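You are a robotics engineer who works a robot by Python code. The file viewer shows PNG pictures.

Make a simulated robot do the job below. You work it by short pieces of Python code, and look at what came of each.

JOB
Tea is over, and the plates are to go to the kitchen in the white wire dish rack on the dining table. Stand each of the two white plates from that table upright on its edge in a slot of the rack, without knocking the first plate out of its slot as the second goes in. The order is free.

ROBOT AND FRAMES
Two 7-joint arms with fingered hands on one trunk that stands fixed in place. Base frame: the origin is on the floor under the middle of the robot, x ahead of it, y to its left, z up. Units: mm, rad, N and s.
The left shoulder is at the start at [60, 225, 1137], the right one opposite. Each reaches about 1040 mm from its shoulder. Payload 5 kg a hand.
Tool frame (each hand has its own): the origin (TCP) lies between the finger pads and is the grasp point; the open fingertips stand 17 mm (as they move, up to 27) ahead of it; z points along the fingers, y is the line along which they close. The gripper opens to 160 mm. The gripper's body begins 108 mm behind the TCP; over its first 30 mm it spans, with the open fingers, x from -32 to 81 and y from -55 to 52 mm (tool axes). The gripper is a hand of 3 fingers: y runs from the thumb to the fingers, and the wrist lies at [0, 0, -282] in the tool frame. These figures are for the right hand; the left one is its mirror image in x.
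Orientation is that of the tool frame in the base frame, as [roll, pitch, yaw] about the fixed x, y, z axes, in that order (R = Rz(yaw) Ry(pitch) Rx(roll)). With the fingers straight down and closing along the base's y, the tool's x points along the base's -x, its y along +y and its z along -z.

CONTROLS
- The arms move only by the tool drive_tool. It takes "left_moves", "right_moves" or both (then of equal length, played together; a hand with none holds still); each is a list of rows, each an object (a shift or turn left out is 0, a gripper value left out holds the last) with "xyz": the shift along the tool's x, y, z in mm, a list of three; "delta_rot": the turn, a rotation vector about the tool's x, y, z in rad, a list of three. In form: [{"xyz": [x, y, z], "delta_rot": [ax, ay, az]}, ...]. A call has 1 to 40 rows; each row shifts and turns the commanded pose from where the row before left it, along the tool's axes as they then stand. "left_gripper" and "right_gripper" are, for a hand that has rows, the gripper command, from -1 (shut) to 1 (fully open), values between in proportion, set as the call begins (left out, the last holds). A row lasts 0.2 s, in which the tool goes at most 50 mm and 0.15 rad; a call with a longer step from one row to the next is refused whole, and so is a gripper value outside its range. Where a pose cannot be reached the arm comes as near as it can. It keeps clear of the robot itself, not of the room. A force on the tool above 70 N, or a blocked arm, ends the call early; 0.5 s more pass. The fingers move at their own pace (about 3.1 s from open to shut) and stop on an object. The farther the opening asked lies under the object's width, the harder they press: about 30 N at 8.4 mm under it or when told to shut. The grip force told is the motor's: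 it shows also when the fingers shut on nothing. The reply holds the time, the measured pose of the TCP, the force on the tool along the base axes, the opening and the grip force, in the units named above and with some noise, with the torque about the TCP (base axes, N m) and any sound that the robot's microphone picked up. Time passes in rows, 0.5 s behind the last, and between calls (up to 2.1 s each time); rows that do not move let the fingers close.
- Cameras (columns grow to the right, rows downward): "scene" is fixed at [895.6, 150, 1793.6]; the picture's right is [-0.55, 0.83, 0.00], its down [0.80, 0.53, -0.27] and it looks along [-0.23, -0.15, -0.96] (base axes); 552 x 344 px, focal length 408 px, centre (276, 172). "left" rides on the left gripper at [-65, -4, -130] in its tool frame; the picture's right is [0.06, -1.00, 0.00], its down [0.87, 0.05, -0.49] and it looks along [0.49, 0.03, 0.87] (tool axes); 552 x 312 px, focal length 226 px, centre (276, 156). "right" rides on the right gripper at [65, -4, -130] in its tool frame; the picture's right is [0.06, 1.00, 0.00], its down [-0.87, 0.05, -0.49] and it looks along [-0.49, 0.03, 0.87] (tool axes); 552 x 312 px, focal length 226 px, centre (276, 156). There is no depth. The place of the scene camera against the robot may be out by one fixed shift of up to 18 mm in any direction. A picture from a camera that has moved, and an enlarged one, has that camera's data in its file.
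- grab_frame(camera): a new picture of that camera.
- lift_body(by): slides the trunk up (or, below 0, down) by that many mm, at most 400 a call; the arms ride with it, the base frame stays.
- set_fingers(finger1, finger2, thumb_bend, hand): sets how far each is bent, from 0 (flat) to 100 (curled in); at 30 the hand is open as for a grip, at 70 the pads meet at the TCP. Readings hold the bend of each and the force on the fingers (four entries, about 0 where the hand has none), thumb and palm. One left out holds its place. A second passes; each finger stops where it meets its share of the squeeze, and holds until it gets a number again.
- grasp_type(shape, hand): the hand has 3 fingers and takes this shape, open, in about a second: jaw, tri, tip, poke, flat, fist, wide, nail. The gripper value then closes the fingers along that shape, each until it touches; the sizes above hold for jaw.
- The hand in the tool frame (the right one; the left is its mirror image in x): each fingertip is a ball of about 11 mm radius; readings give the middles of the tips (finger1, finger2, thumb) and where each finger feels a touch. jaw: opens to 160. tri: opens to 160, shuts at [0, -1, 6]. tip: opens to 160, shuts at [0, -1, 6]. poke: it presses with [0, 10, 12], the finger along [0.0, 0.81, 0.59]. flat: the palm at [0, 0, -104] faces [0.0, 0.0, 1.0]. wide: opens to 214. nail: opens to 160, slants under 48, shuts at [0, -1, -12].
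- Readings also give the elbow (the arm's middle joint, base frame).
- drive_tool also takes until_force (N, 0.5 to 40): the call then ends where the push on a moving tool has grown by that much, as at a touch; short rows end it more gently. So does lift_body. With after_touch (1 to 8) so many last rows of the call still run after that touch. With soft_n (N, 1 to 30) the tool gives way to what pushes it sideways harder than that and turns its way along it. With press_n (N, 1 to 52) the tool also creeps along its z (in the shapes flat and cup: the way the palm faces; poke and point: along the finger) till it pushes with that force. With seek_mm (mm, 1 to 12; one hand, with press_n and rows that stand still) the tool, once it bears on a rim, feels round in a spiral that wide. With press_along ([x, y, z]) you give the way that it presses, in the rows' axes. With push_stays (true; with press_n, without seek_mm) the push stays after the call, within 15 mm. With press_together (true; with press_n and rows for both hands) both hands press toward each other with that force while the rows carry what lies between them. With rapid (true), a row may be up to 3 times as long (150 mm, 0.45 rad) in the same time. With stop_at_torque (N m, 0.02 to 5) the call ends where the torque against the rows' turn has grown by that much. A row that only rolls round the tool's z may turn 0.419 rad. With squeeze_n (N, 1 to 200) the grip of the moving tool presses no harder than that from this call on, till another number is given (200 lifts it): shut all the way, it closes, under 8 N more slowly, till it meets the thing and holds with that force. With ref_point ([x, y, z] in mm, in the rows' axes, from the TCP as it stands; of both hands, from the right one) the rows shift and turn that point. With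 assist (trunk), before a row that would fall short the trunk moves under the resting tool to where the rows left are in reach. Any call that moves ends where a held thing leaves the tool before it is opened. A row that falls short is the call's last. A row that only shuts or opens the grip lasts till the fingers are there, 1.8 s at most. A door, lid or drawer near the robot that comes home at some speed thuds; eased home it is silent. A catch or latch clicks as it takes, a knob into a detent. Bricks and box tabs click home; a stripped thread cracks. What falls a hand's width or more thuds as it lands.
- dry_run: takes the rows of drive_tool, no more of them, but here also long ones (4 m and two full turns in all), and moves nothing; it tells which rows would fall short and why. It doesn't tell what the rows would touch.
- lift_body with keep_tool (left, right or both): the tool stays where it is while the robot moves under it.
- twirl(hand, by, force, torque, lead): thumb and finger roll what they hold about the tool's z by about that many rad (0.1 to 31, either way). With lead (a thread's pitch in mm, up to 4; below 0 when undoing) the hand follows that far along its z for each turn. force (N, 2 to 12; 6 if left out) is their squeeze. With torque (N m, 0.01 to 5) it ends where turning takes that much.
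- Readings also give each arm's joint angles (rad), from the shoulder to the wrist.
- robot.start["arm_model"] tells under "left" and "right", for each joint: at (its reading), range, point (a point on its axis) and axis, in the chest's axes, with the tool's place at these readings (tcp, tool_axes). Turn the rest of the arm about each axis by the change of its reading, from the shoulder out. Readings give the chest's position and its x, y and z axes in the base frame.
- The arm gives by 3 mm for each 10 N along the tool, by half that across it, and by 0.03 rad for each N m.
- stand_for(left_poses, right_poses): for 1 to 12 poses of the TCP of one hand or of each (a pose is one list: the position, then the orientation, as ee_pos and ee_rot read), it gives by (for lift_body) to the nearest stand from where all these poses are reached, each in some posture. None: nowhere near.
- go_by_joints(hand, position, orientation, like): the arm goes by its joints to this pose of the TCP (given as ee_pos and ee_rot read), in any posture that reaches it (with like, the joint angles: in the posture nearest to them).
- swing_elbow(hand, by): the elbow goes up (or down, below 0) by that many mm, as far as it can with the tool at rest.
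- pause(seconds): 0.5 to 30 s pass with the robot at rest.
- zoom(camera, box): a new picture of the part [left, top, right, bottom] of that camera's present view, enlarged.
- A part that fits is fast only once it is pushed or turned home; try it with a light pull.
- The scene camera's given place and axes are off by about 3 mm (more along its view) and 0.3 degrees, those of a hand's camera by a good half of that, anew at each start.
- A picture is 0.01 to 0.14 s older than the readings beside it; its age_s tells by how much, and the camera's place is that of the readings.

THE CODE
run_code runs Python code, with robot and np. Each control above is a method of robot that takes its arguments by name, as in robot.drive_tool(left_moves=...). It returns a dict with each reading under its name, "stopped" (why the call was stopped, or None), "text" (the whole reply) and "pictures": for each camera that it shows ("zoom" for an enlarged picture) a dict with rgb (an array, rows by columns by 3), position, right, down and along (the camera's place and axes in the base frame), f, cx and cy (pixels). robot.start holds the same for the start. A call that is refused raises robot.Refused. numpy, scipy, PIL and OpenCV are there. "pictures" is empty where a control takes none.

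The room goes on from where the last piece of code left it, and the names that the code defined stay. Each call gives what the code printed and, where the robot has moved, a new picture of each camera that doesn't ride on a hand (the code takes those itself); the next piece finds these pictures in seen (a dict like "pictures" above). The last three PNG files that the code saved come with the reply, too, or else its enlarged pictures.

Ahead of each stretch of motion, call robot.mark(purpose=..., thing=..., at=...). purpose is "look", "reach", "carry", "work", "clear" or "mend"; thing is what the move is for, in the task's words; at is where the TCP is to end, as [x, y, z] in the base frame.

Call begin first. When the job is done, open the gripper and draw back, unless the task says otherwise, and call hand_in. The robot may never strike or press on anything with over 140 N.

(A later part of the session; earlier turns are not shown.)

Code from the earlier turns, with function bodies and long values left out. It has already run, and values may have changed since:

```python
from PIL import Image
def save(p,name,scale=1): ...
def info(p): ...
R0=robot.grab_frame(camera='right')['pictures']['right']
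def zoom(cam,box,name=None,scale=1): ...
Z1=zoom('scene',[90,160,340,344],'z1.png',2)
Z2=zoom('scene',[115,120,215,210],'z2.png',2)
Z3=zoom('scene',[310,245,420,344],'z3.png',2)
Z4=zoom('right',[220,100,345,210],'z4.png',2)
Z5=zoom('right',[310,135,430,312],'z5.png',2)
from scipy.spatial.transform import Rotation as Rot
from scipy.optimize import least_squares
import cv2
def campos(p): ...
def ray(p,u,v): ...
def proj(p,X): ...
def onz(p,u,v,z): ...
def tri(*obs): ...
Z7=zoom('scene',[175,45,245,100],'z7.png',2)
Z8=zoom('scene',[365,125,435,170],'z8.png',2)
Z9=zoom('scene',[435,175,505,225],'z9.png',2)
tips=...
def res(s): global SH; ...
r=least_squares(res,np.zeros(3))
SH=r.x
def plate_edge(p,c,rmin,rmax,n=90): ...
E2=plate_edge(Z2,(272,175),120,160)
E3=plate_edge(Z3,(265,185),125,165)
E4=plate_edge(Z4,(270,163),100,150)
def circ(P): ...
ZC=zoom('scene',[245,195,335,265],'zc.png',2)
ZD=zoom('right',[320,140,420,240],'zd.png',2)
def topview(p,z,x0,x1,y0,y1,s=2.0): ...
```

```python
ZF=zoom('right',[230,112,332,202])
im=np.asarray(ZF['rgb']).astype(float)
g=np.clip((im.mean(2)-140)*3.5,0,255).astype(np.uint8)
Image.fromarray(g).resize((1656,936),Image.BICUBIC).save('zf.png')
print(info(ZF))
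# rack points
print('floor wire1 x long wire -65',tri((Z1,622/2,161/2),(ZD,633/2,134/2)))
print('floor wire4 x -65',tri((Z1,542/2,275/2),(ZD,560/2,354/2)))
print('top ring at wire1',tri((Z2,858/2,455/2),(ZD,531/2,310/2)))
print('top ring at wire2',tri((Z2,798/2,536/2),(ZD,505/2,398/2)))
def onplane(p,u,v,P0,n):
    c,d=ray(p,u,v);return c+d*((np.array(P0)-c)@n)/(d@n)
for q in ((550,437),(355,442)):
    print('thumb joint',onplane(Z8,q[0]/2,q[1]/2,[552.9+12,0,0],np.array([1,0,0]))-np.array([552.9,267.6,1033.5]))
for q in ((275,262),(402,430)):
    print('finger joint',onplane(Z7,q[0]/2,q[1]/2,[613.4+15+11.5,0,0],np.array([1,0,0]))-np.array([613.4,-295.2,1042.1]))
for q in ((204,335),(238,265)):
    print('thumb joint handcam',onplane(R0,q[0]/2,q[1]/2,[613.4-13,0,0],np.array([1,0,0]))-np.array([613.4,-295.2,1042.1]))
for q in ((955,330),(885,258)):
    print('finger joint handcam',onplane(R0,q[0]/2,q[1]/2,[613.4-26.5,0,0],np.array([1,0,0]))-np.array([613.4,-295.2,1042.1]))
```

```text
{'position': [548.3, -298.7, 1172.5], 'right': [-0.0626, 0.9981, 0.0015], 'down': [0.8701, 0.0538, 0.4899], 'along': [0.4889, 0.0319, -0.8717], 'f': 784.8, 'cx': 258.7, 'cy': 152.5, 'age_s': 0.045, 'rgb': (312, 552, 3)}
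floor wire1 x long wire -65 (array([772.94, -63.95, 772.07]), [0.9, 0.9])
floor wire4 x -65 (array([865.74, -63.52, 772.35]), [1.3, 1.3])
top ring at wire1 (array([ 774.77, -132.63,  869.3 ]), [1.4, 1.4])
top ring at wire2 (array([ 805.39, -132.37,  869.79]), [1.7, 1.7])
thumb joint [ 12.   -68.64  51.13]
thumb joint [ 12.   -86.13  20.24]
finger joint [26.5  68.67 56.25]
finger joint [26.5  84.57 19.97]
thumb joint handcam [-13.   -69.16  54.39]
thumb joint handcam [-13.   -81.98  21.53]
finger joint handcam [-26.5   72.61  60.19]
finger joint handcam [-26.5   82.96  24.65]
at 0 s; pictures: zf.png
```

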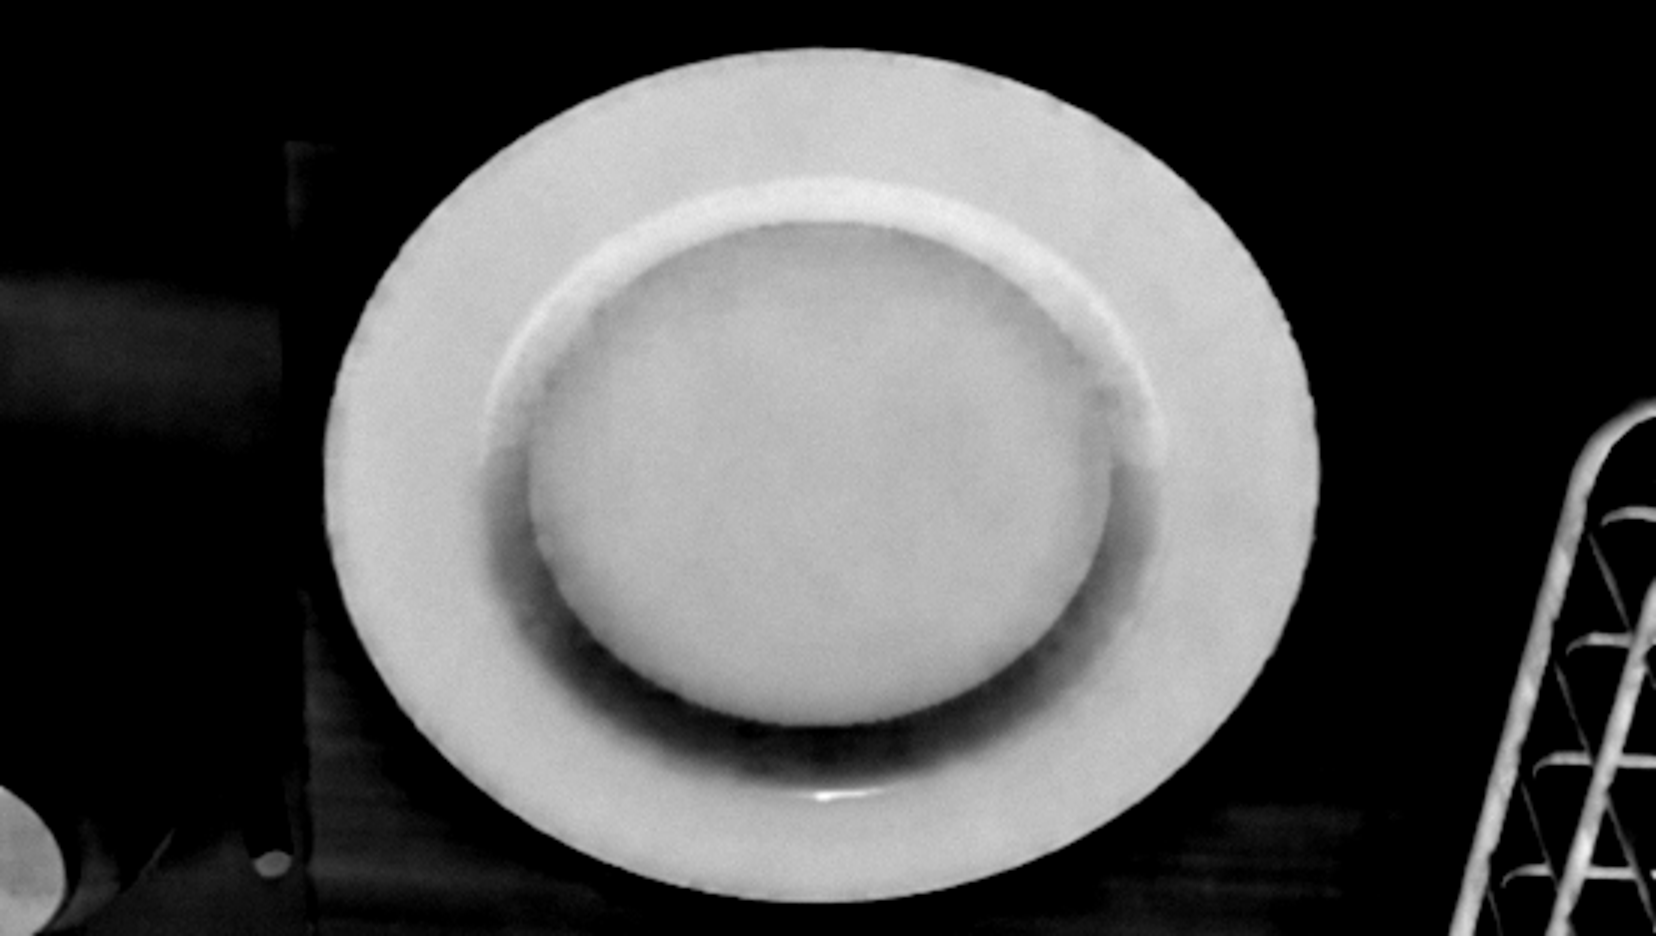

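```python
outer=[(822,47),(822,903),(324,470),(1320,470)]
ring=[(822,174),(822,794),(479,470),(1166,470)]
floor=[(822,221),(822,726),(528,480),(1112,480)]
c0,_=circ(np.array([onz(ZF,u/3,v/3,767) for u,v in outer]));print(c0)
for nm,pts in(('ring',ring),('floor',floor)):
    r=least_squares(lambda q:[np.hypot(*(onz(ZF,u/3,v/3,q[0])[:2]-c0[:2]))-q[1] for u,v in pts],[760,65]);print(nm,r.x,r.fun)
AM=robot.start['arm_model']
def fk(h,q,chest=1136.5,full=False):
    m=AM[h];R=np.eye(3);t=np.zeros(3);pts=[];axs=[]
    for i in range(7):
        a=np.array(m['axis'][i]);a=a/np.linalg.norm(a);p=np.array(m['point'][i])
        pts.append(R@p+t+[0,0,chest]);axs.append(R@a)
        Ri=Rot.from_rotvec(a*(q[i]-m['at'][i])).as_matrix()
        t=R@(p-Ri@p)+t;R=R@Ri
    P=R@np.array(m['tcp'])+t+[0,0,chest];Q=R@np.array(m['tool_axes']).T
    return (P,Q,np.array(pts),np.array(axs)) if full else (P,Q)
for h in('left','right'):
    q=np.array(AM[h]['at'])
    for j4 in (0.035,0.2,0.3,0.4,0.5,0.6,0.8):
        q[3]=j4;P,Q,pts,_=fk(h,q,full=True);print(h,j4,round(np.linalg.norm(pts[5]-pts[1]),1),end='; ')
    print()
```

```text
[ 789.23 -273.87   99.11]
ring [762.75  70.83] [ 1.69  1.26 -1.66 -1.29]
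floor [755.    59.68] [-0.09 -0.08  0.2  -0.03]
left 0.035 756.3; left 0.2 759.0; left 0.3 758.2; left 0.4 755.5; left 0.5 750.9; left 0.6 744.4; left 0.8 725.9; 
right 0.035 756.2; right 0.2 759.0; right 0.3 758.1; right 0.4 755.4; right 0.5 750.8; right 0.6 744.4; right 0.8 725.9;
at 0 s; pictures: none, as the robot has not moved
```

```python
from scipy.spatial.transform import Slerp
def RM(rpy): return Rot.from_euler('xyz',rpy).as_matrix()
def rv(v): return Rot.from_rotvec(v).as_matrix()
D=np.pi/180
last=robot.start
def pose(h,r=None):
    r=r or last
    return np.array(r[h+'_ee_pos'],float),RM(r[h+'_ee_rot'])
def rows_from(P0,R0,poses):
    rows=[]
    for P,R in poses:
        rows.append({'xyz':(R0.T@(P-P0)).tolist(),'delta_rot':Rot.from_matrix(R0.T@R).as_rotvec().tolist()});P0,R0=P,R
    return rows
def frame(z,y):
    z=np.array(z,float);z/=np.linalg.norm(z);y=np.array(y,float);y-=z*(y@z);y/=np.linalg.norm(y)
    return np.stack([np.cross(y,z),y,z],1)
def lin(A,B,n):
    s=Slerp([0,1],Rot.from_matrix([A[1],B[1]]))
    return [(A[0]+(B[0]-A[0])*t,s(t).as_matrix()) for t in np.arange(1,n+1)/n]
def grasp_pose(h,thumb_up,al=9*D):
    y=325 if h=='left' else -275
    return np.array([703,y,763.]),frame([np.cos(al),0,-np.sin(al)],[0,0,-1 if thumb_up else 1])
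def place_pose(h,thumb_up,xr,phi,dz=0,al=9*D):
    s=1 if h=='left' else -1
    u=np.array([0,s*np.sin(phi),np.cos(phi)])
    return np.array([xr+3,71,858+dz])+u*88,frame(-u*np.cos(al)+np.array([1,0,0])*np.sin(al),[1 if thumb_up else -1,0,0])
for h,xr,phi in(('left',847,30*D),('right',787,30*D)):
  for tu in (True,False):
    G=grasp_pose(h,tu);A=(G[0]-G[1][:,2]*80,G[1]);Lf=(G[0]+[-20,0,120],G[1])
    U=place_pose(h,tu,xr-30,phi,125);Pp=place_pose(h,tu,xr,phi)
    ps=lin(pose(h),A,10)+lin(A,G,2)+lin(G,Lf,2)+lin(Lf,U,14)+lin(U,Pp,4)
    r=robot.dry_run(**{h+'_moves':rows_from(*pose(h),ps)})
    print(h,tu,r['text'],'\n',[k for k in r.keys()])
```

```text
left True every row is in reach
left fingertips at the last pose, as now bent (base frame): [[940.0, 107.0, 949.0], [940.0, 133.0, 934.0], [759.0, 106.0, 917.0]] 
 ['stopped', 'text', 'every row is in reach', 'left fingertips at the last pose, as now bent (base frame)', 'pictures']
left False every row is in reach
left fingertips at the last pose, as now bent (base frame): [[760.0, 118.0, 909.0], [760.0, 92.0, 924.0], [941.0, 120.0, 942.0]] 
 ['stopped', 'text', 'every row is in reach', 'left fingertips at the last pose, as now bent (base frame)', 'pictures']
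right True every row is in reach
right fingertips at the last pose, as now bent (base frame): [[881.0, 36.0, 948.0], [881.0, 10.0, 933.0], [700.0, 37.0, 918.0]] 
 ['stopped', 'text', 'every row is in reach', 'right fingertips at the last pose, as now bent (base frame)', 'pictures']
right False every row is in reach
right fingertips at the last pose, as now bent (base frame): [[703.0, 24.0, 909.0], [703.0, 50.0, 924.0], [882.0, 22.0, 942.0]] 
 ['stopped', 'text', 'every row is in reach', 'right fingertips at the last pose, as now bent (base frame)', 'pictures']
at 0 s; pictures: scene
```

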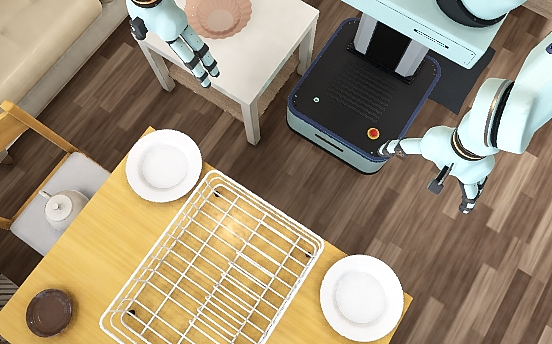

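```python
def ik(h,q,P,R,chest=1136.5,it=60):
    q=np.array(q,float);lim=np.array(AM[h]['range'])
    for _ in range(it):
        p,Q,pts,axs=fk(h,q,chest,True)
        e=np.r_[(P-p)/300,Rot.from_matrix(R@Q.T).as_rotvec()]
        if np.linalg.norm(e)<1e-4: break
        J=np.vstack([np.cross(axs,p-pts).T/300,axs.T])
        m=np.minimum(q-lim[:,0],lim[:,1]-q);W=np.diag(np.clip(m/0.5,0.02,1))
        dq=W@J.T@np.linalg.solve(J@W@J.T+1e-3*np.eye(6),e)
        q=np.clip(q+dq*min(1,0.2/abs(dq).max()),lim[:,0],lim[:,1])
    return q,np.linalg.norm(e)
def sim(h,ps,q=None,every=None,chest=1136.5):
    q=np.array(last[h+'_joint angles']) if q is None else q;Q=[q];E=[0]
    for P,R in ps:
        q,e=ik(h,q,P,R,chest);Q.append(q);E.append(e)
    return np.array(Q),np.array(E)
for h,xr,phi in(('left',847,30*D),('right',787,30*D)):
  for tu in (True,False):
    G=grasp_pose(h,tu);A=(G[0]-G[1][:,2]*80,G[1]);Lf=(G[0]+[-20,0,120],G[1])
    U=place_pose(h,tu,xr-30,phi,125);Pp=place_pose(h,tu,xr,phi)
    ps=lin(pose(h),A,20)+lin(A,G,4)+lin(G,Lf,4)+lin(Lf,U,24)+lin(U,Pp,4)
    Q,E=sim(h,ps)
    print(h,tu,'travel',abs(np.diff(Q,axis=0)).sum(0),'maxstep',abs(np.diff(Q,axis=0)).max(),'err',E.max())
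    for i in (10,20,24,28,34,40,46,52,56): print('  ',i,Q[i],fk(h,Q[i],full=True)[2][3])
```

```text
left True travel [2.91 2.54 1.94 2.85 3.2  5.25 3.01] maxstep 0.2119035404882706 err 9.946909648280199e-05
   10 [ 0.97  0.57  0.67  2.28  0.12 -0.24  1.62] [ 216.52  511.01 1374.19]
   20 [ 1.52  1.7   0.87  2.12 -0.51 -1.01  2.02] [109.8  567.27 928.88]
   24 [ 1.35  1.73  0.94  1.91 -0.47 -0.94  2.05] [175.03 548.68 925.02]
   28 [ 1.38  1.55  1.07  2.19 -0.13 -1.08  1.91] [171.29 584.91 992.26]
   34 [ 1.26  1.28  1.02  2.03 -0.62 -0.52  1.81] [ 211.29  597.26 1101.01]
   40 [ 1.18  1.43  1.41  1.75 -1.24  0.44  1.39] [ 247.99  573.89 1061.26]
   46 [ 0.82  1.29  1.43  1.34 -1.24  1.08  0.65] [ 353.57  501.48 1146.93]
   52 [ 0.27  1.19  1.15  0.71 -1.41  1.67 -0.13] [ 434.98  333.5  1238.48]
   56 [ 0.25  1.39  1.12  0.55 -1.42  1.55 -0.22] [ 454.33  305.35 1165.24]
left False travel [3.09 2.35 3.1  2.41 2.13 3.29 2.28] maxstep 0.4499444185775392 err 2.63675007326022
   10 [-0.19  0.6  -0.21  2.38 -2.61  0.87  2.94] [ 315.94  292.41 1441.13]
   20 [-0.56  1.92 -0.92  2.21 -2.86  2.02  3.  ] [ 389.31   10.08 1045.84]
   24 [-0.48  1.83 -0.96  2.   -2.86  1.8   3.  ] [ 413.71   41.68 1072.26]
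   28 [-0.65  1.58 -1.    2.34 -2.86  1.83  3.  ] [ 399.75   12.93 1186.23]
   34 [-0.65  2.06 -1.49  2.27 -2.86  2.18  3.  ] [ 365.32  -11.27 1018.95]
   40 [ 0.18  2.06 -2.57  2.31 -2.86  2.59  3.  ] [420.3  251.15 956.9 ]
   46 [ 0.49  2.06 -2.57  2.14 -2.86  2.68  2.93] [375.46 352.6  919.86]
   52 [ 0.77  2.06 -2.57  2.57 -2.86  2.74  2.73] [311.96 425.26 893.33]
   56 [ 0.72  2.06 -2.57  2.57 -2.86  2.69  2.46] [323.29 414.96 897.09]
right True travel [3.7  1.64 3.34 2.07 2.07 3.44 6.5 ] maxstep 0.9457712247408805 err 2.6194975025565217
   10 [-0.23  0.63 -0.23  2.29 -2.51  0.81 -0.25] [ 322.36 -278.16 1438.37]
   20 [-0.8   2.06 -1.05  2.17 -2.86  1.78  0.69] [ 325.65   55.53 1020.08]
   24 [-0.71  2.06 -1.19  1.95 -2.86  1.58  0.72] [ 347.81   30.58 1015.48]
   28 [-0.86  2.06 -1.34  2.26 -2.86  1.62  1.02] [ 316.83   69.12 1034.72]
   34 [-0.64  2.06 -1.62  2.31 -2.86  2.21  0.52] [ 367.83   10.13 1023.57]
   40 [ 0.07  2.06 -2.57  2.57 -2.86  2.53  0.31] [ 427.65 -212.9   970.98]
   46 [ 0.36  2.06 -2.57  2.55 -2.86  2.68 -0.02] [ 399.17 -310.1   935.5 ]
   52 [ 0.6   2.06 -2.57  2.57 -2.86  2.78 -0.27] [ 352.5  -383.69  908.63]
   56 [ 0.58  2.06 -2.57  2.57 -2.86  2.74 -0.54] [ 357.8  -377.12  911.03]
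right False travel [2.98 2.59 2.18 2.6  4.07 5.14 2.91] maxstep 0.3718108661139671 err 8.434688680475506e-05
   10 [ 0.81  0.57  0.54  2.21 -0.   -0.21 -1.34] [ 243.33 -487.63 1381.75]
   20 [ 1.3   1.62  0.72  2.15 -0.38 -1.34 -0.9 ] [ 191.12 -562.88  959.59]
   24 [ 1.16  1.64  0.78  1.94 -0.34 -1.23 -0.87] [ 244.16 -538.81  962.56]
   28 [ 1.19  1.47  0.94  2.22 -0.06 -1.34 -1.  ] [ 236.96 -571.23 1029.43]
   34 [ 1.01  1.15  0.78  2.14 -0.45 -0.91 -1.14] [ 284.12 -559.36 1161.76]
   40 [ 0.84  0.97  0.81  1.94 -1.14 -0.33 -1.06] [ 312.82 -519.77 1245.5 ]
   46 [ 0.2   0.75  0.26  1.61 -2.25 -0.6   0.08] [ 358.5  -362.69 1370.33]
   52 [-0.27  0.89 -0.06  1.1  -2.62 -1.14  0.46] [ 385.1  -218.53 1375.35]
   56 [-0.19  1.1  -0.05  1.03 -2.63 -0.99  0.31] [ 428.06 -209.77 1301.02]
at 0 s; pictures: none, as the robot has not moved
```

```python
from scipy.spatial.transform import RotationSpline
from scipy.interpolate import CubicSpline, PchipInterpolator
def smooth(way,vmax=40,wmax=0.125,ramp=3,nmin=2):
    Ps=np.array([w[0] for w in way]);Rs=Rot.from_matrix([w[1] for w in way])
    d=np.maximum(np.linalg.norm(np.diff(Ps,axis=0),axis=1)/vmax,(Rs[:-1].inv()*Rs[1:]).magnitude()/wmax)
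    t=np.r_[0,np.cumsum(d+1e-6)]
    fp=PchipInterpolator(t,Ps);fr=RotationSpline(t,Rs) if len(way)>2 else Slerp(t,Rs)
    tt=np.linspace(0,t[-1],400);P=fp(tt);R=fr(tt)
    s=np.r_[0,np.cumsum(np.maximum(np.linalg.norm(np.diff(P,axis=0),axis=1)/vmax,(R[:-1].inv()*R[1:]).magnitude()/wmax)+1e-9)]
    n=nmin
    while True:
        k=np.arange(n);v=np.minimum(1,np.minimum(k+1,n-k)/(ramp+0.5))
        if v.sum()>=s[-1]: break
        n+=1
    ti=np.clip(np.interp(np.cumsum(v)/v.sum()*s[-1],s,tt),0,t[-1])
    return [(fp(x),fr(x).as_matrix()) for x in ti]
def show(r,h):
    print('t',r['time_s'],'stopped',r['stopped'])
    for k in r:
        if k.startswith(h) or k.startswith('chest pos') or 'sound' in k: print(' ',k,r[k])
def go(h,ps,grip=None,start=None,**kw):
    global last
    a={h+'_moves':rows_from(*(start or pose(h)),ps)}
    if grip is not None: a[h+'_gripper']=grip
    r=robot.drive_tool(**a,**kw);last=r
    print(r['text'] if r['stopped'] else '',end='');show(r,h)
    P,R=pose(h);print('  err',P-ps[-1][0],Rot.from_matrix(R@ps[-1][1].T).as_rotvec()/D)
    return r
def op(w): return -1+2*w/160
GL=grasp_pose('left',True);AL=(GL[0]-GL[1][:,2]*70,GL[1])
ps=smooth([pose('left'),AL]);print(len(ps),AL[0])
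print(robot.dry_run(left_moves=rows_from(*pose('left'),ps))['text'])
robot.mark(purpose='reach',thing='left white plate',at=AL[0].tolist())
r=go('left',ps,op(26))
print(r['text'])
L1=robot.grab_frame(camera='left')['pictures']['left'];save(L1,'l1.png',2);print(info(L1))
```

```text
19 [633.86 325.   773.95]
every row is in reach
left fingertips at the last pose, as now bent (base frame): [[625.0, 341.0, 683.0], [625.0, 311.0, 683.0], [652.0, 326.0, 864.0]]
t 4.4 stopped None
  left_ee_pos [632.7, 326.9, 774.2]
  left_ee_rot [-1.724, 0.002, -1.571]
  left_contact_force [1.5, 0.1, 0.1]
  left_wrist_torque [0.04, 0.01, 0.0]
  left_width 24.5
  left_finger_force 0.1
  left_shape jaw
  left_bend [63.0, 63.0, 64.0]
  left_finger forces [0.1, 0.0, 0.1, 0.0, 0.1, 0.0]
  left_fingertips [[-15.7, 23.2, 6.6], [14.7, 24.6, 7.0], [0.0, -25.2, 4.6]]
  left_joint angles [1.471, 1.669, 0.848, 2.1, -0.499, -1.049, 2.084]
  left_elbow [127.4, 571.3, 941.8]
  left joints allow a turn about the tool's z of [6.283, -1.571]
  chest position [0.2, -0.5, 1134.8]
  err [-1.16  1.9   0.25] [ 0.11 -0.22 -0.01]
time_s: 4.4
left_ee_pos: [632.7, 326.9, 774.2]
left_ee_rot: [-1.724, 0.002, -1.571]
left_contact_force: [1.5, 0.1, 0.1]
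left_wrist_torque: [0.04, 0.01, 0.0]
left_width: 24.5
left_finger_force: 0.1
left_shape: jaw
left_bend: [63.0, 63.0, 64.0]
left_finger forces: [0.1, 0.0, 0.1, 0.0, 0.1, 0.0]
left_fingertips: [[-15.7, 23.2, 6.6], [14.7, 24.6, 7.0], [0.0, -25.2, 4.6]]
left_joint angles: [1.471, 1.669, 0.848, 2.1, -0.499, -1.049, 2.084]
left_elbow: [127.4, 571.3, 941.8]
right_ee_pos: [613.5, -295.1, 1042.0]
right_ee_rot: [3.14, 0.001, -3.141]
right_contact_force: [-0.1, 0.7, -0.6]
right_wrist_torque: [-0.01, 0.05, 0.0]
right_width: 160.0
right_finger_force: 0.0
right_shape: jaw
right_bend: [30.0, 30.0, 30.0]
right_finger forces: [0.0, 0.1, 0.0, 0.1, 0.1, 0.0]
right_fingertips: [[14.6, 90.4, 7.4], [-15.3, 90.1, 6.8], [0.1, -92.3, 5.6]]
right_joint angles: [0.045, 0.494, 0.061, 1.573, -0.794, 1.318, -1.735]
right_elbow: [284.5, -348.9, 1446.2]
left joints allow a turn about the tool's z of: [6.283, -1.571]
trunk travel left (down, up): [-525.0, 65.0]
chest position: [0.2, -0.5, 1134.8]
chest axes: [[1.0, 0.0, -0.0001], [0.0, 1.0, 0.0], [0.0001, 0.0, 1.0]]
{'position': [507.0, 390.6, 797.5], 'right': [0.1509, -0.064, 0.9865], 'down': [-0.4922, -0.8703, 0.0189], 'along': [0.8573, -0.4883, -0.1629], 'f': 226.4, 'cx': 276.0, 'cy': 156.0, 'age_s': 0.034, 'rgb': (312, 552, 3)}
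at 4 s; pictures: scene, l1.png
```

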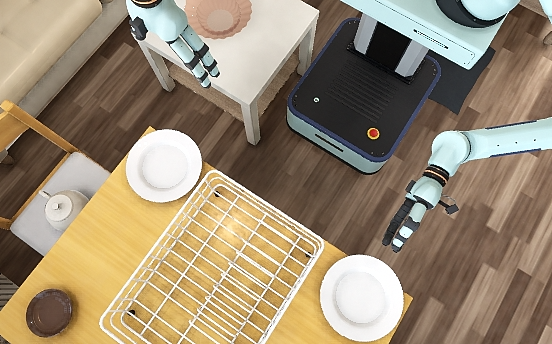

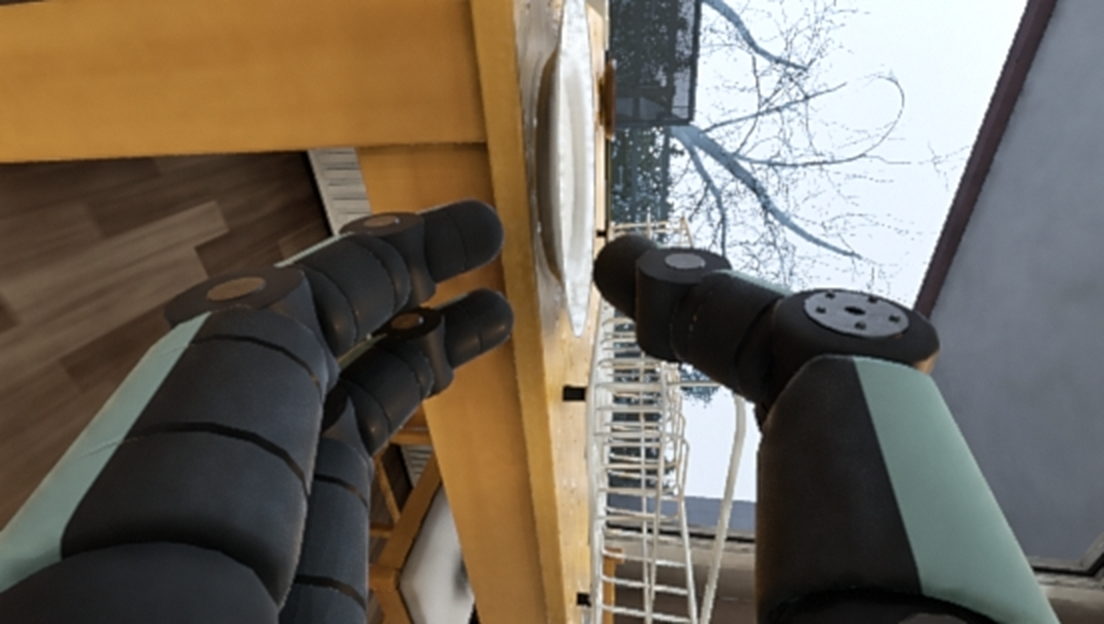

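```python
P,R=pose('left')
def tool(X): return R.T@(X-P)
for nm,xo,qs in(('thumb',-12,((856,311),(685,260))),('finger',-26.5,((236,289),(376,221)))):
    for q in qs: print(nm,tool(onplane(L1,q[0]/2,q[1]/2,P+R[:,0]*xo,R[:,0])))
for t in last['left_fingertips']: print(proj(L1,P+R@np.array(t))*2)
LA=zoom('left',[230,0,340,180]);LB=zoom('left',[270,95,390,312])
def rotsave(p,name,s=2,crop=None):
    im=Image.fromarray(np.asarray(p['rgb']).astype(np.uint8));im=im.resize((im.width*s,im.height*s),Image.LANCZOS);im.save(name)
save(LA,'la.png',3);save(LB,'lb.png',3)
SA=zoom('scene',[340,180,460,290],'sa.png',2)
print(info(LA),info(LB))
```

```text
thumb [-12.   -66.49 -42.36]
thumb [-12.   -38.09  -9.78]
finger [-26.5   63.39 -44.43]
finger [-26.5   48.51  -2.91]
[474.91 239.97]
[483.81 323.1 ]
[630.2  279.42]
{'position': [507.0, 390.6, 797.5], 'right': [0.1509, -0.064, 0.9865], 'down': [-0.4922, -0.8703, 0.0189], 'along': [0.8573, -0.4883, -0.1629], 'f': 392.4, 'cx': 260.4, 'cy': 270.4, 'age_s': 0.034, 'rgb': (312, 552, 3)} {'position': [507.0, 390.6, 797.5], 'right': [0.1509, -0.064, 0.9865], 'down': [-0.4922, -0.8703, 0.0189], 'along': [0.8573, -0.4883, -0.1629], 'f': 325.5, 'cx': 198.4, 'cy': 87.7, 'age_s': 0.034, 'rgb': (312, 552, 3)}
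at 4 s; pictures: la.png, lb.png, sa.png
```

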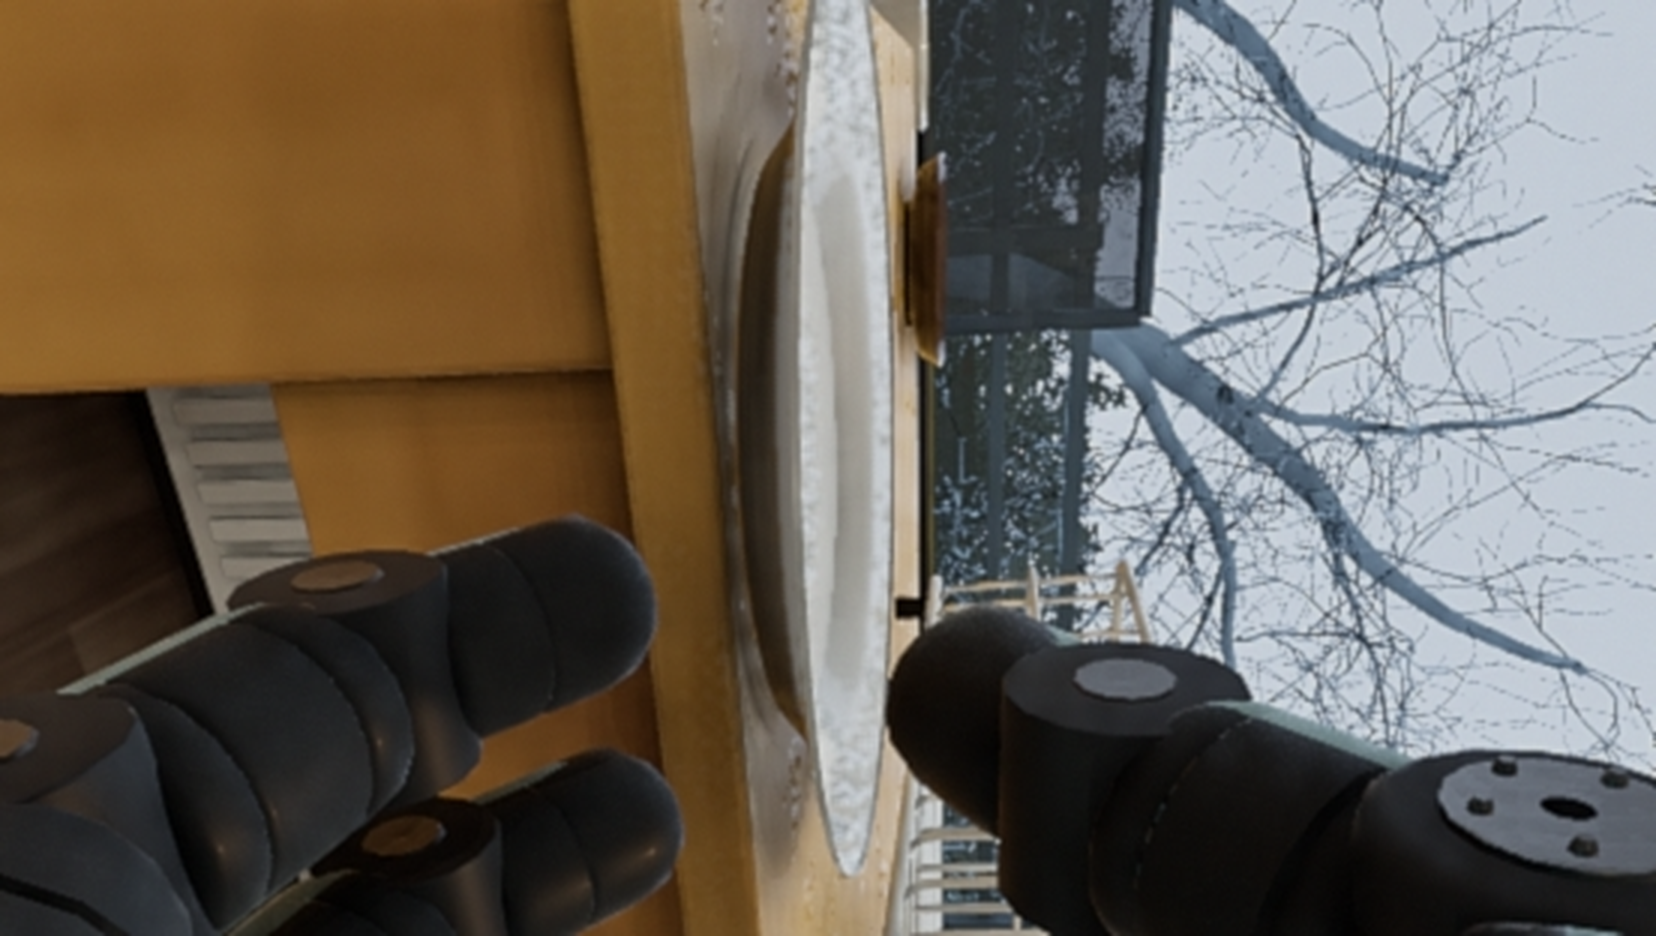

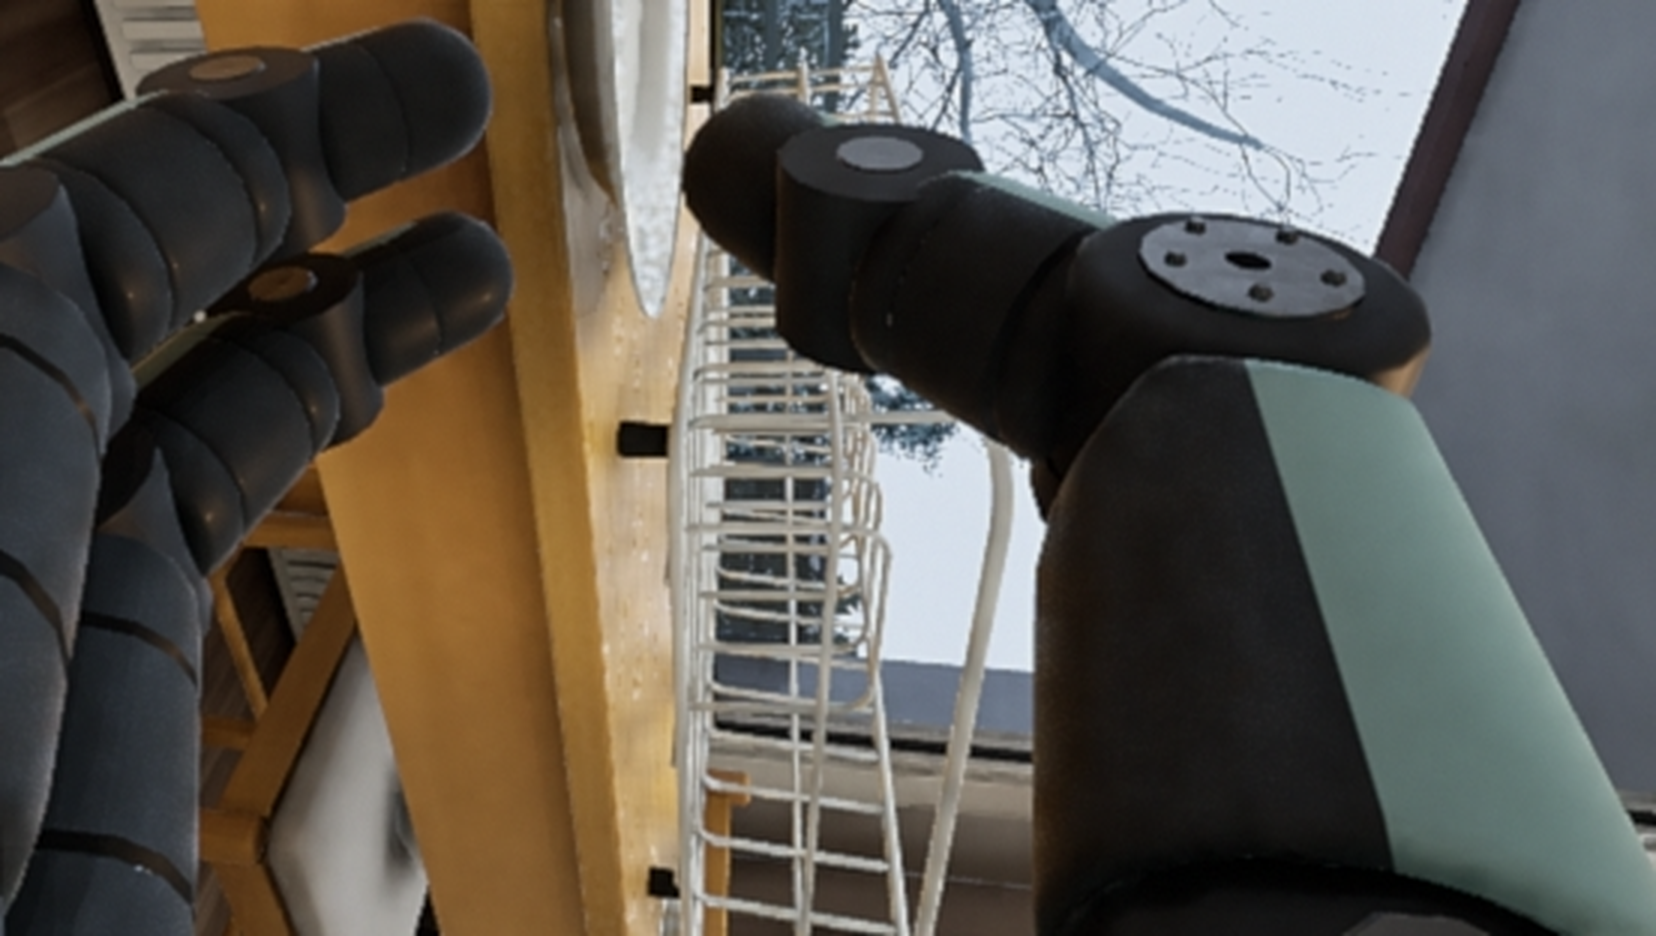

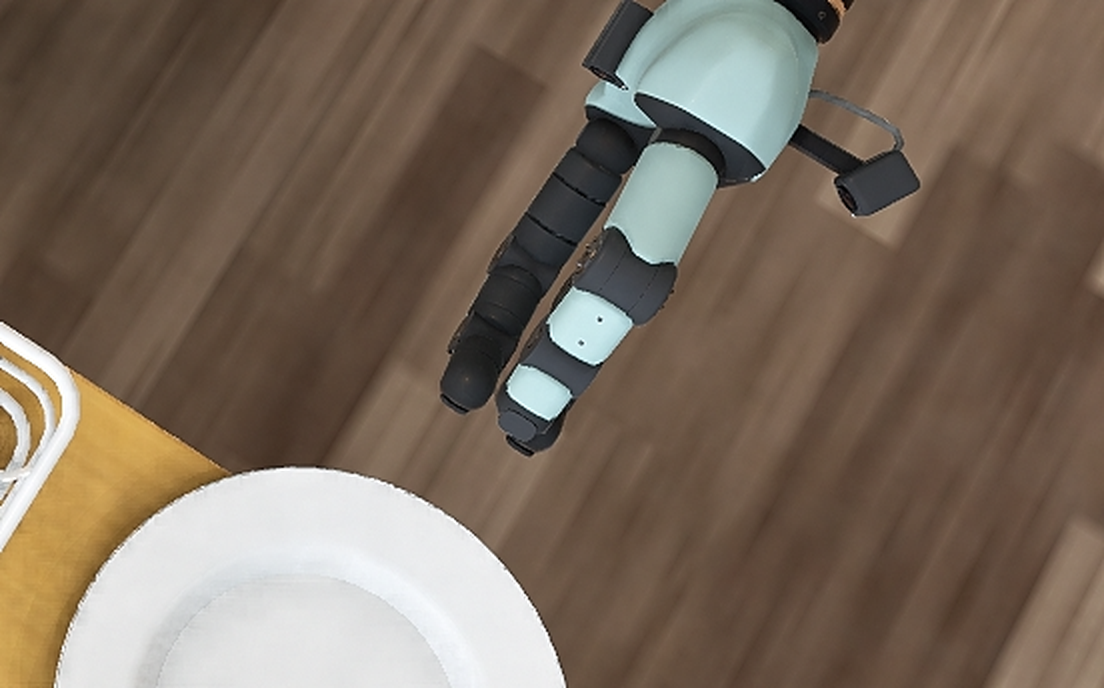

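```python
# table top edge: LA points; intersect with x=const
for x in (718,721,724):
    print(x,[onplane(LA,u/3,v/3,[x,0,0],np.array([1,0,0])) for u,v in((680,10),(703,290),(730,600),(757,920))],[onplane(LB,u/3,v/3,[x,0,0],np.array([1,0,0])) for u,v in((575,350),(620,900))])
print('edge from right cam',[[onz(Z4,u/2,v/2,z) for u,v in((243,139),(330,144),(800,171),(1090,187))] for z in (748,750)])
print('edge from scene',[[onz(Z,u/2,v/2,z) for Z,u,v in((Z2,437,47),(Z2,870,328),(Z3,380,37),(Z3,886,370))] for z in (748,750)])
# rim fit: scene edge + LA outline
rimLA=np.array([(850,877),(891,450),(880,130),(866,10),(813,10),(801,200),(803,500),(812,740),(880,720)])/3
th=np.linspace(0,2*np.pi,1440)
def d2curve(p,pts,C):
    q=proj(p,C);return np.array([np.min(np.linalg.norm(q-x,axis=1)) for x in pts])
def f(q):
    C=np.stack([q[0]+q[3]*np.cos(th),q[1]+q[3]*np.sin(th),0*th+q[2]],1)
    P3=np.array([onz(Z3,u,v,q[2]) for u,v in E3[::5]])
    return np.r_[d2curve(LA,rimLA,C),0.3*(np.hypot(P3[:,0]-q[0],P3[:,1]-q[1])-q[3])]
r=least_squares(f,[791,325,767,100],diff_step=1e-4);print('rim',r.x,r.fun[:9])
print('foot near-left',tri((LB,618/3,440/3),(ZC,732/2,586/2)),tri((LB,668/3,440/3),(ZC,732/2,586/2)))
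print('foot near-right',tri((LB,648/3,882/3),(Z2,950/2,566/2)))
# model overlay
def overlay(p,curves,name,s=3):
    im=cv2.resize(np.asarray(p['rgb']).astype(np.uint8),None,fx=s,fy=s,interpolation=cv2.INTER_CUBIC)
    for C,col in curves:
        C=np.asarray(C,float);ok=(C-campos(p))@np.array(p['along'])>20
        q=proj(p,C[ok])*s
        if len(q)>1: cv2.polylines(im,[np.round(q*16).astype(np.int32)],False,col,1,cv2.LINE_AA,4)
    Image.fromarray(im).save(name)
HX=775.5+30.2*np.arange(10)
def hoops(zf=771,h=75,dx=6,y0=20,y1=122,HX=HX):
    return [([[x,y0,zf],[x+dx,y0,zf+h],[x+dx,y1,zf+h],[x,y1,zf]],(255,0,0)) for x in HX]
LC=zoom('left',[285,170,385,280])
overlay(LC,hoops(),'lc.png');save(LC,'lc0.png',3)
```

```text
718 [array([718.  , 410.2 , 750.88]), array([718.  , 371.04, 750.59]), array([718.  , 316.59, 750.49]), array([718.  , 242.55, 750.16])] [array([718.  , 243.64, 750.21]), array([718.  , -22.55, 748.46])]
721 [array([721.  , 410.47, 750.22]), array([721.  , 370.77, 749.93]), array([721.  , 315.54, 749.83]), array([721.  , 240.45, 749.49])] [array([721.  , 241.55, 749.54]), array([721.  , -28.42, 747.77])]
724 [array([724.  , 410.75, 749.55]), array([724.  , 370.49, 749.26]), array([724.  , 314.49, 749.16]), array([724.  , 238.34, 748.82])] [array([724.  , 239.46, 748.87]), array([724.  , -34.3 , 747.07])]
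edge from right cam [[array([ 720.4, -383.2,  748. ]), array([ 720.38, -352.69,  748.  ]), array([ 720.28, -185.58,  748.  ]), array([719.97, -80.57, 748.  ])], [array([ 719.59, -382.8 ,  750.  ]), array([ 719.57, -352.43,  750.  ]), array([ 719.47, -186.11,  750.  ]), array([719.16, -81.6 , 750.  ])]]
edge from scene [[array([ 721.92, -386.17,  748.  ]), array([ 721.39, -193.39,  748.  ]), array([721.73, 225.29, 748.  ]), array([722.49, 433.92, 748.  ])], [array([ 722.24, -385.17,  750.  ]), array([ 721.71, -192.75,  750.  ]), array([722.04, 225.13, 750.  ]), array([722.81, 433.36, 750.  ])]]
rim [791.78 325.45 768.88  99.93] [0.51 0.05 0.57 0.67 0.58 0.34 1.05 1.16 1.  ]
foot near-left (array([775.97, 164.06, 749.9 ]), [0.7, 0.7]) (array([777.86, 163.64, 767.63]), [0.6, 0.6])
foot near-right (array([ 776.35, -118.92,  750.07]), [0.9, 0.9])
at 4 s; pictures: lc.png, lc0.png
```

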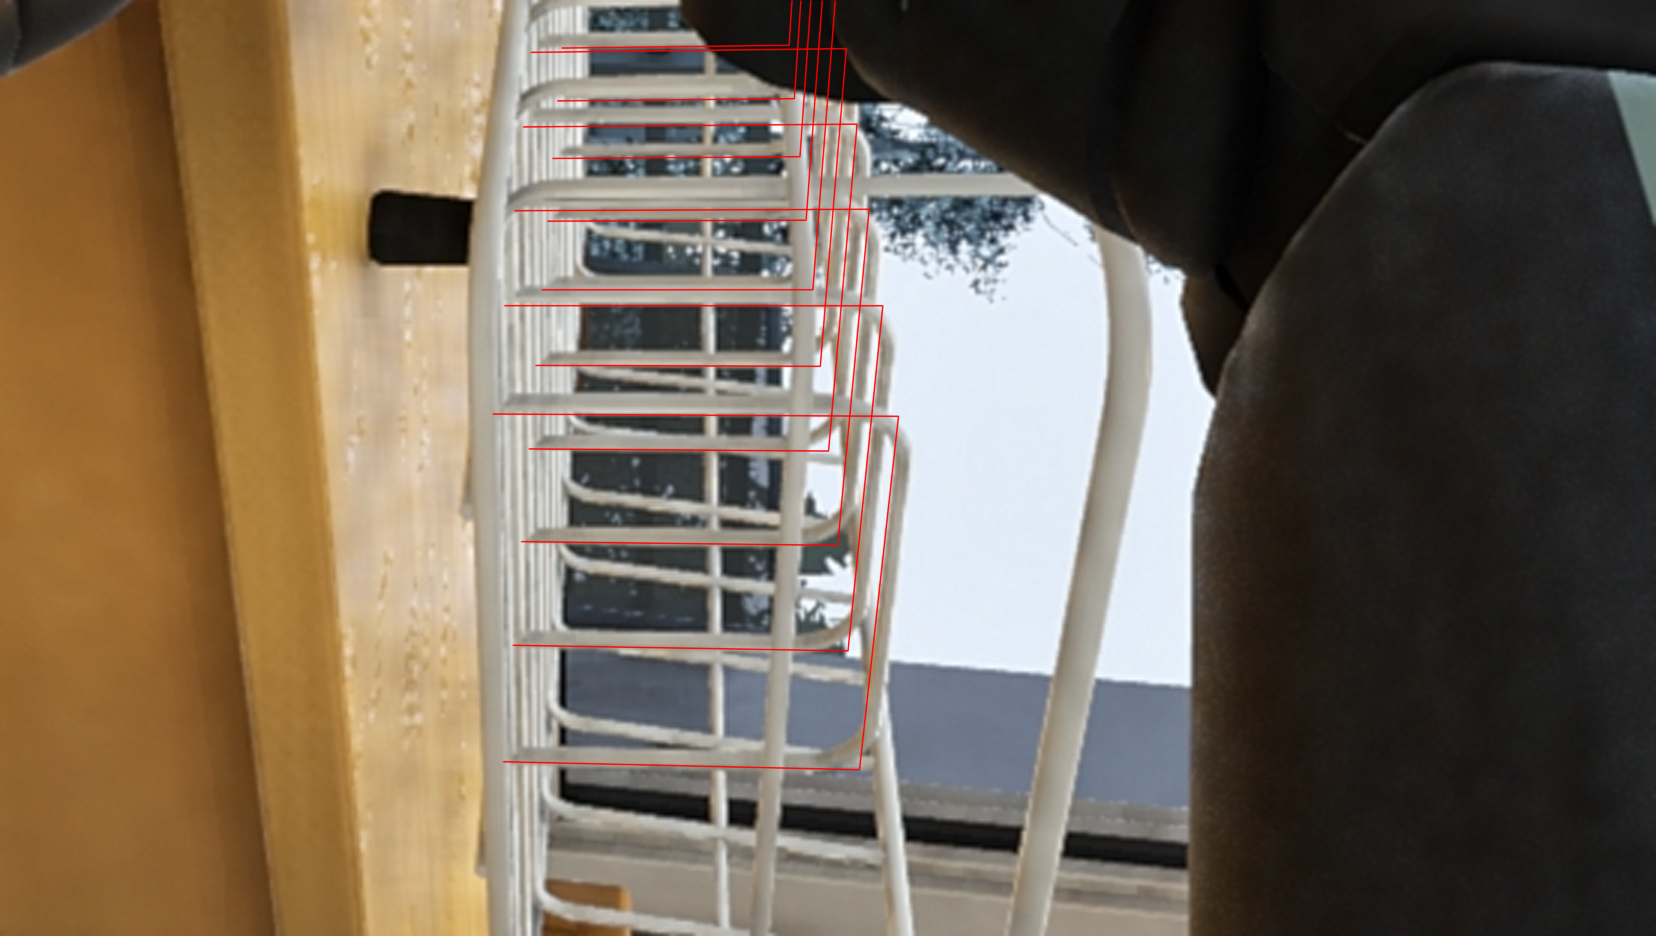

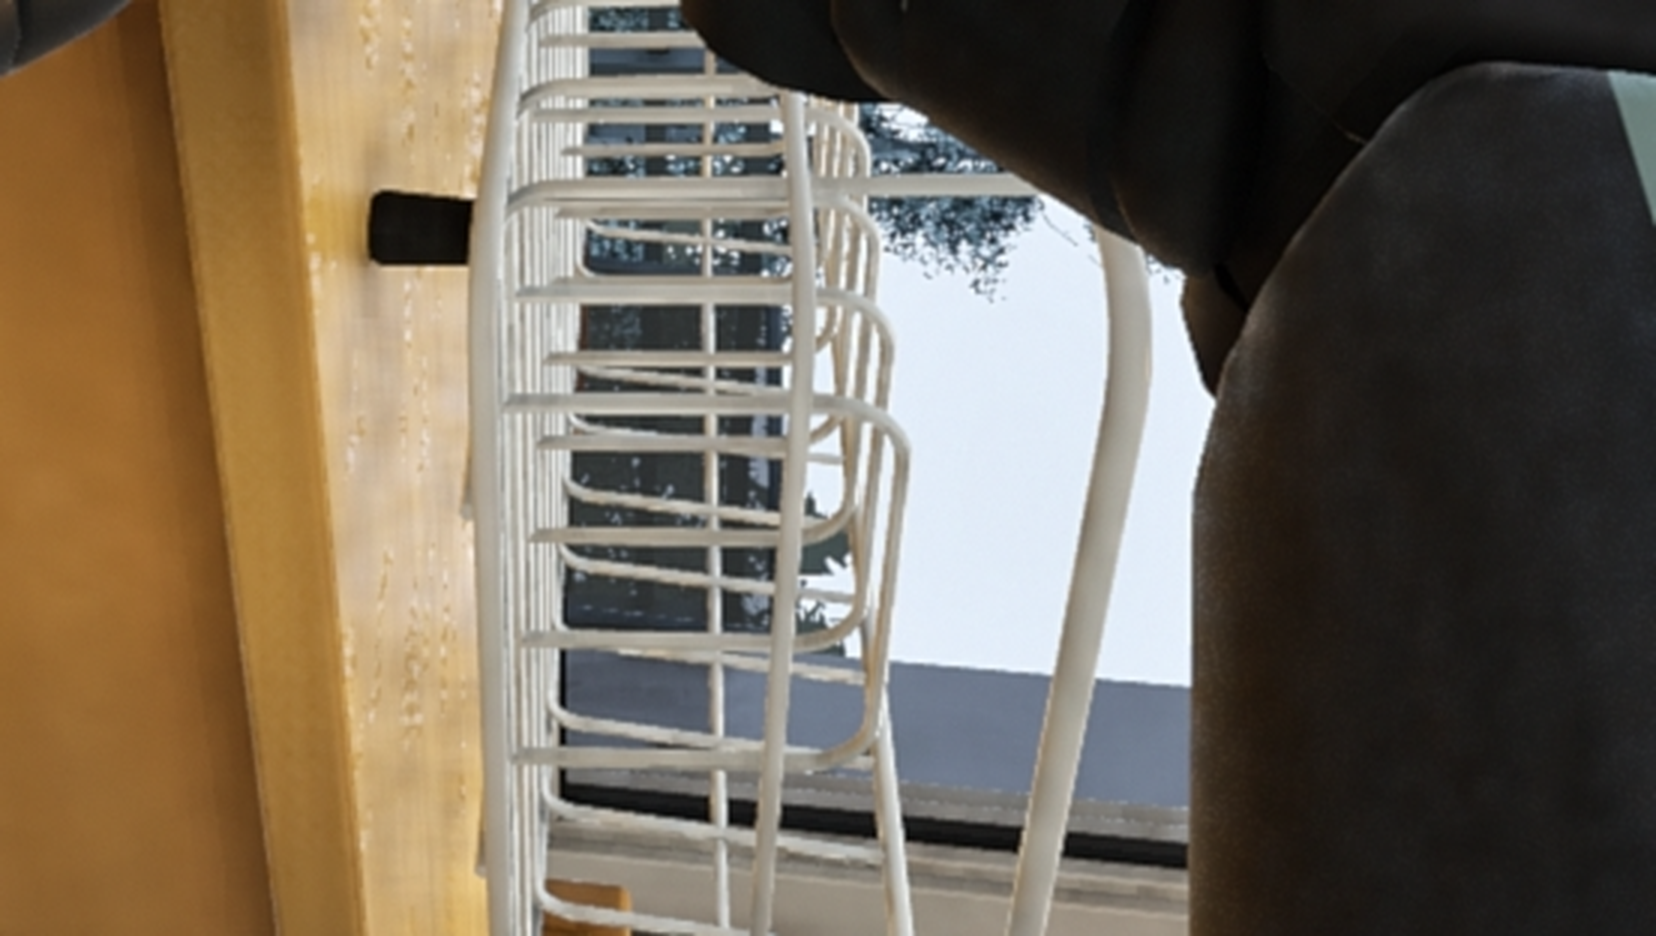

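```python
GL=(np.array([704,325.4,764.7]),GL[1])
robot.mark(purpose='reach',thing='left white plate',at=GL[0].tolist())
r=go('left',smooth([pose('left'),GL],vmax=18,ramp=2))
if not r['stopped'] and np.linalg.norm(r['left_contact_force'])<6:
    r=robot.drive_tool(left_moves=[{}],left_gripper=-1);last=r;show(r,'left')
L2=robot.grab_frame(camera='left')['pictures']['left'];save(L2,'l2.png',2)
LA2=zoom('left',[200,60,360,200],'la2.png',2)
```

```text
t 6.0 stopped None
  left_ee_pos [704.8, 325.0, 764.0]
  left_ee_rot [-1.733, -0.002, -1.569]
  left_contact_force [0.1, -0.3, -0.2]
  left_wrist_torque [-0.02, 0.0, 0.01]
  left_width 24.5
  left_finger_force 0.1
  left_shape jaw
  left_bend [63.0, 63.0, 64.0]
  left_finger forces [0.0, 0.1, 0.0, 0.1, 0.0, 0.0]
  left_fingertips [[-15.7, 23.2, 6.6], [14.7, 24.6, 7.0], [0.0, -25.2, 4.6]]
  left_joint angles [1.326, 1.702, 0.915, 1.906, -0.457, -0.977, 2.1]
  left_elbow [183.7, 550.4, 934.8]
  left joints allow a turn about the tool's z of [6.283, -1.571]
  chest position [-0.1, -0.5, 1136.9]
  err [ 0.8 -0.4 -0.7] [-0.11  0.29  0.1 ]
t 7.5 stopped None
  left_ee_pos [704.2, 324.3, 764.8]
  left_ee_rot [-1.73, 0.0, -1.571]
  left_contact_force [1.5, 0.4, 2.6]
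  left_mean force [-0.45, -0.12, 0.68]
  left_wrist_torque [0.0, 0.04, 0.02]
  left_width 0.3
  left_finger_force 29.8
  left_shape jaw
  left_bend [71.0, 71.0, 70.0]
  left_finger forces [8.6, 8.6, 0.0, 0.1, 20.5, 0.0]
  left_fingertips [[-14.7, 8.8, 5.9], [14.7, 9.2, 4.9], [0.2, -12.0, 5.1]]
  left_touch [[-15.3, 1.1, 5.6], [15.0, 1.3, 5.6], [0.5, -3.3, 4.3]]
  left_joint angles [1.326, 1.7, 0.916, 1.908, -0.454, -0.979, 2.098]
  left_elbow [185.1, 553.3, 937.9]
  left joints allow a turn about the tool's z of [6.283, -1.571]
  chest position [-0.2, -0.7, 1137.0]
at 7 s; pictures: scene, l2.png, la2.png
```

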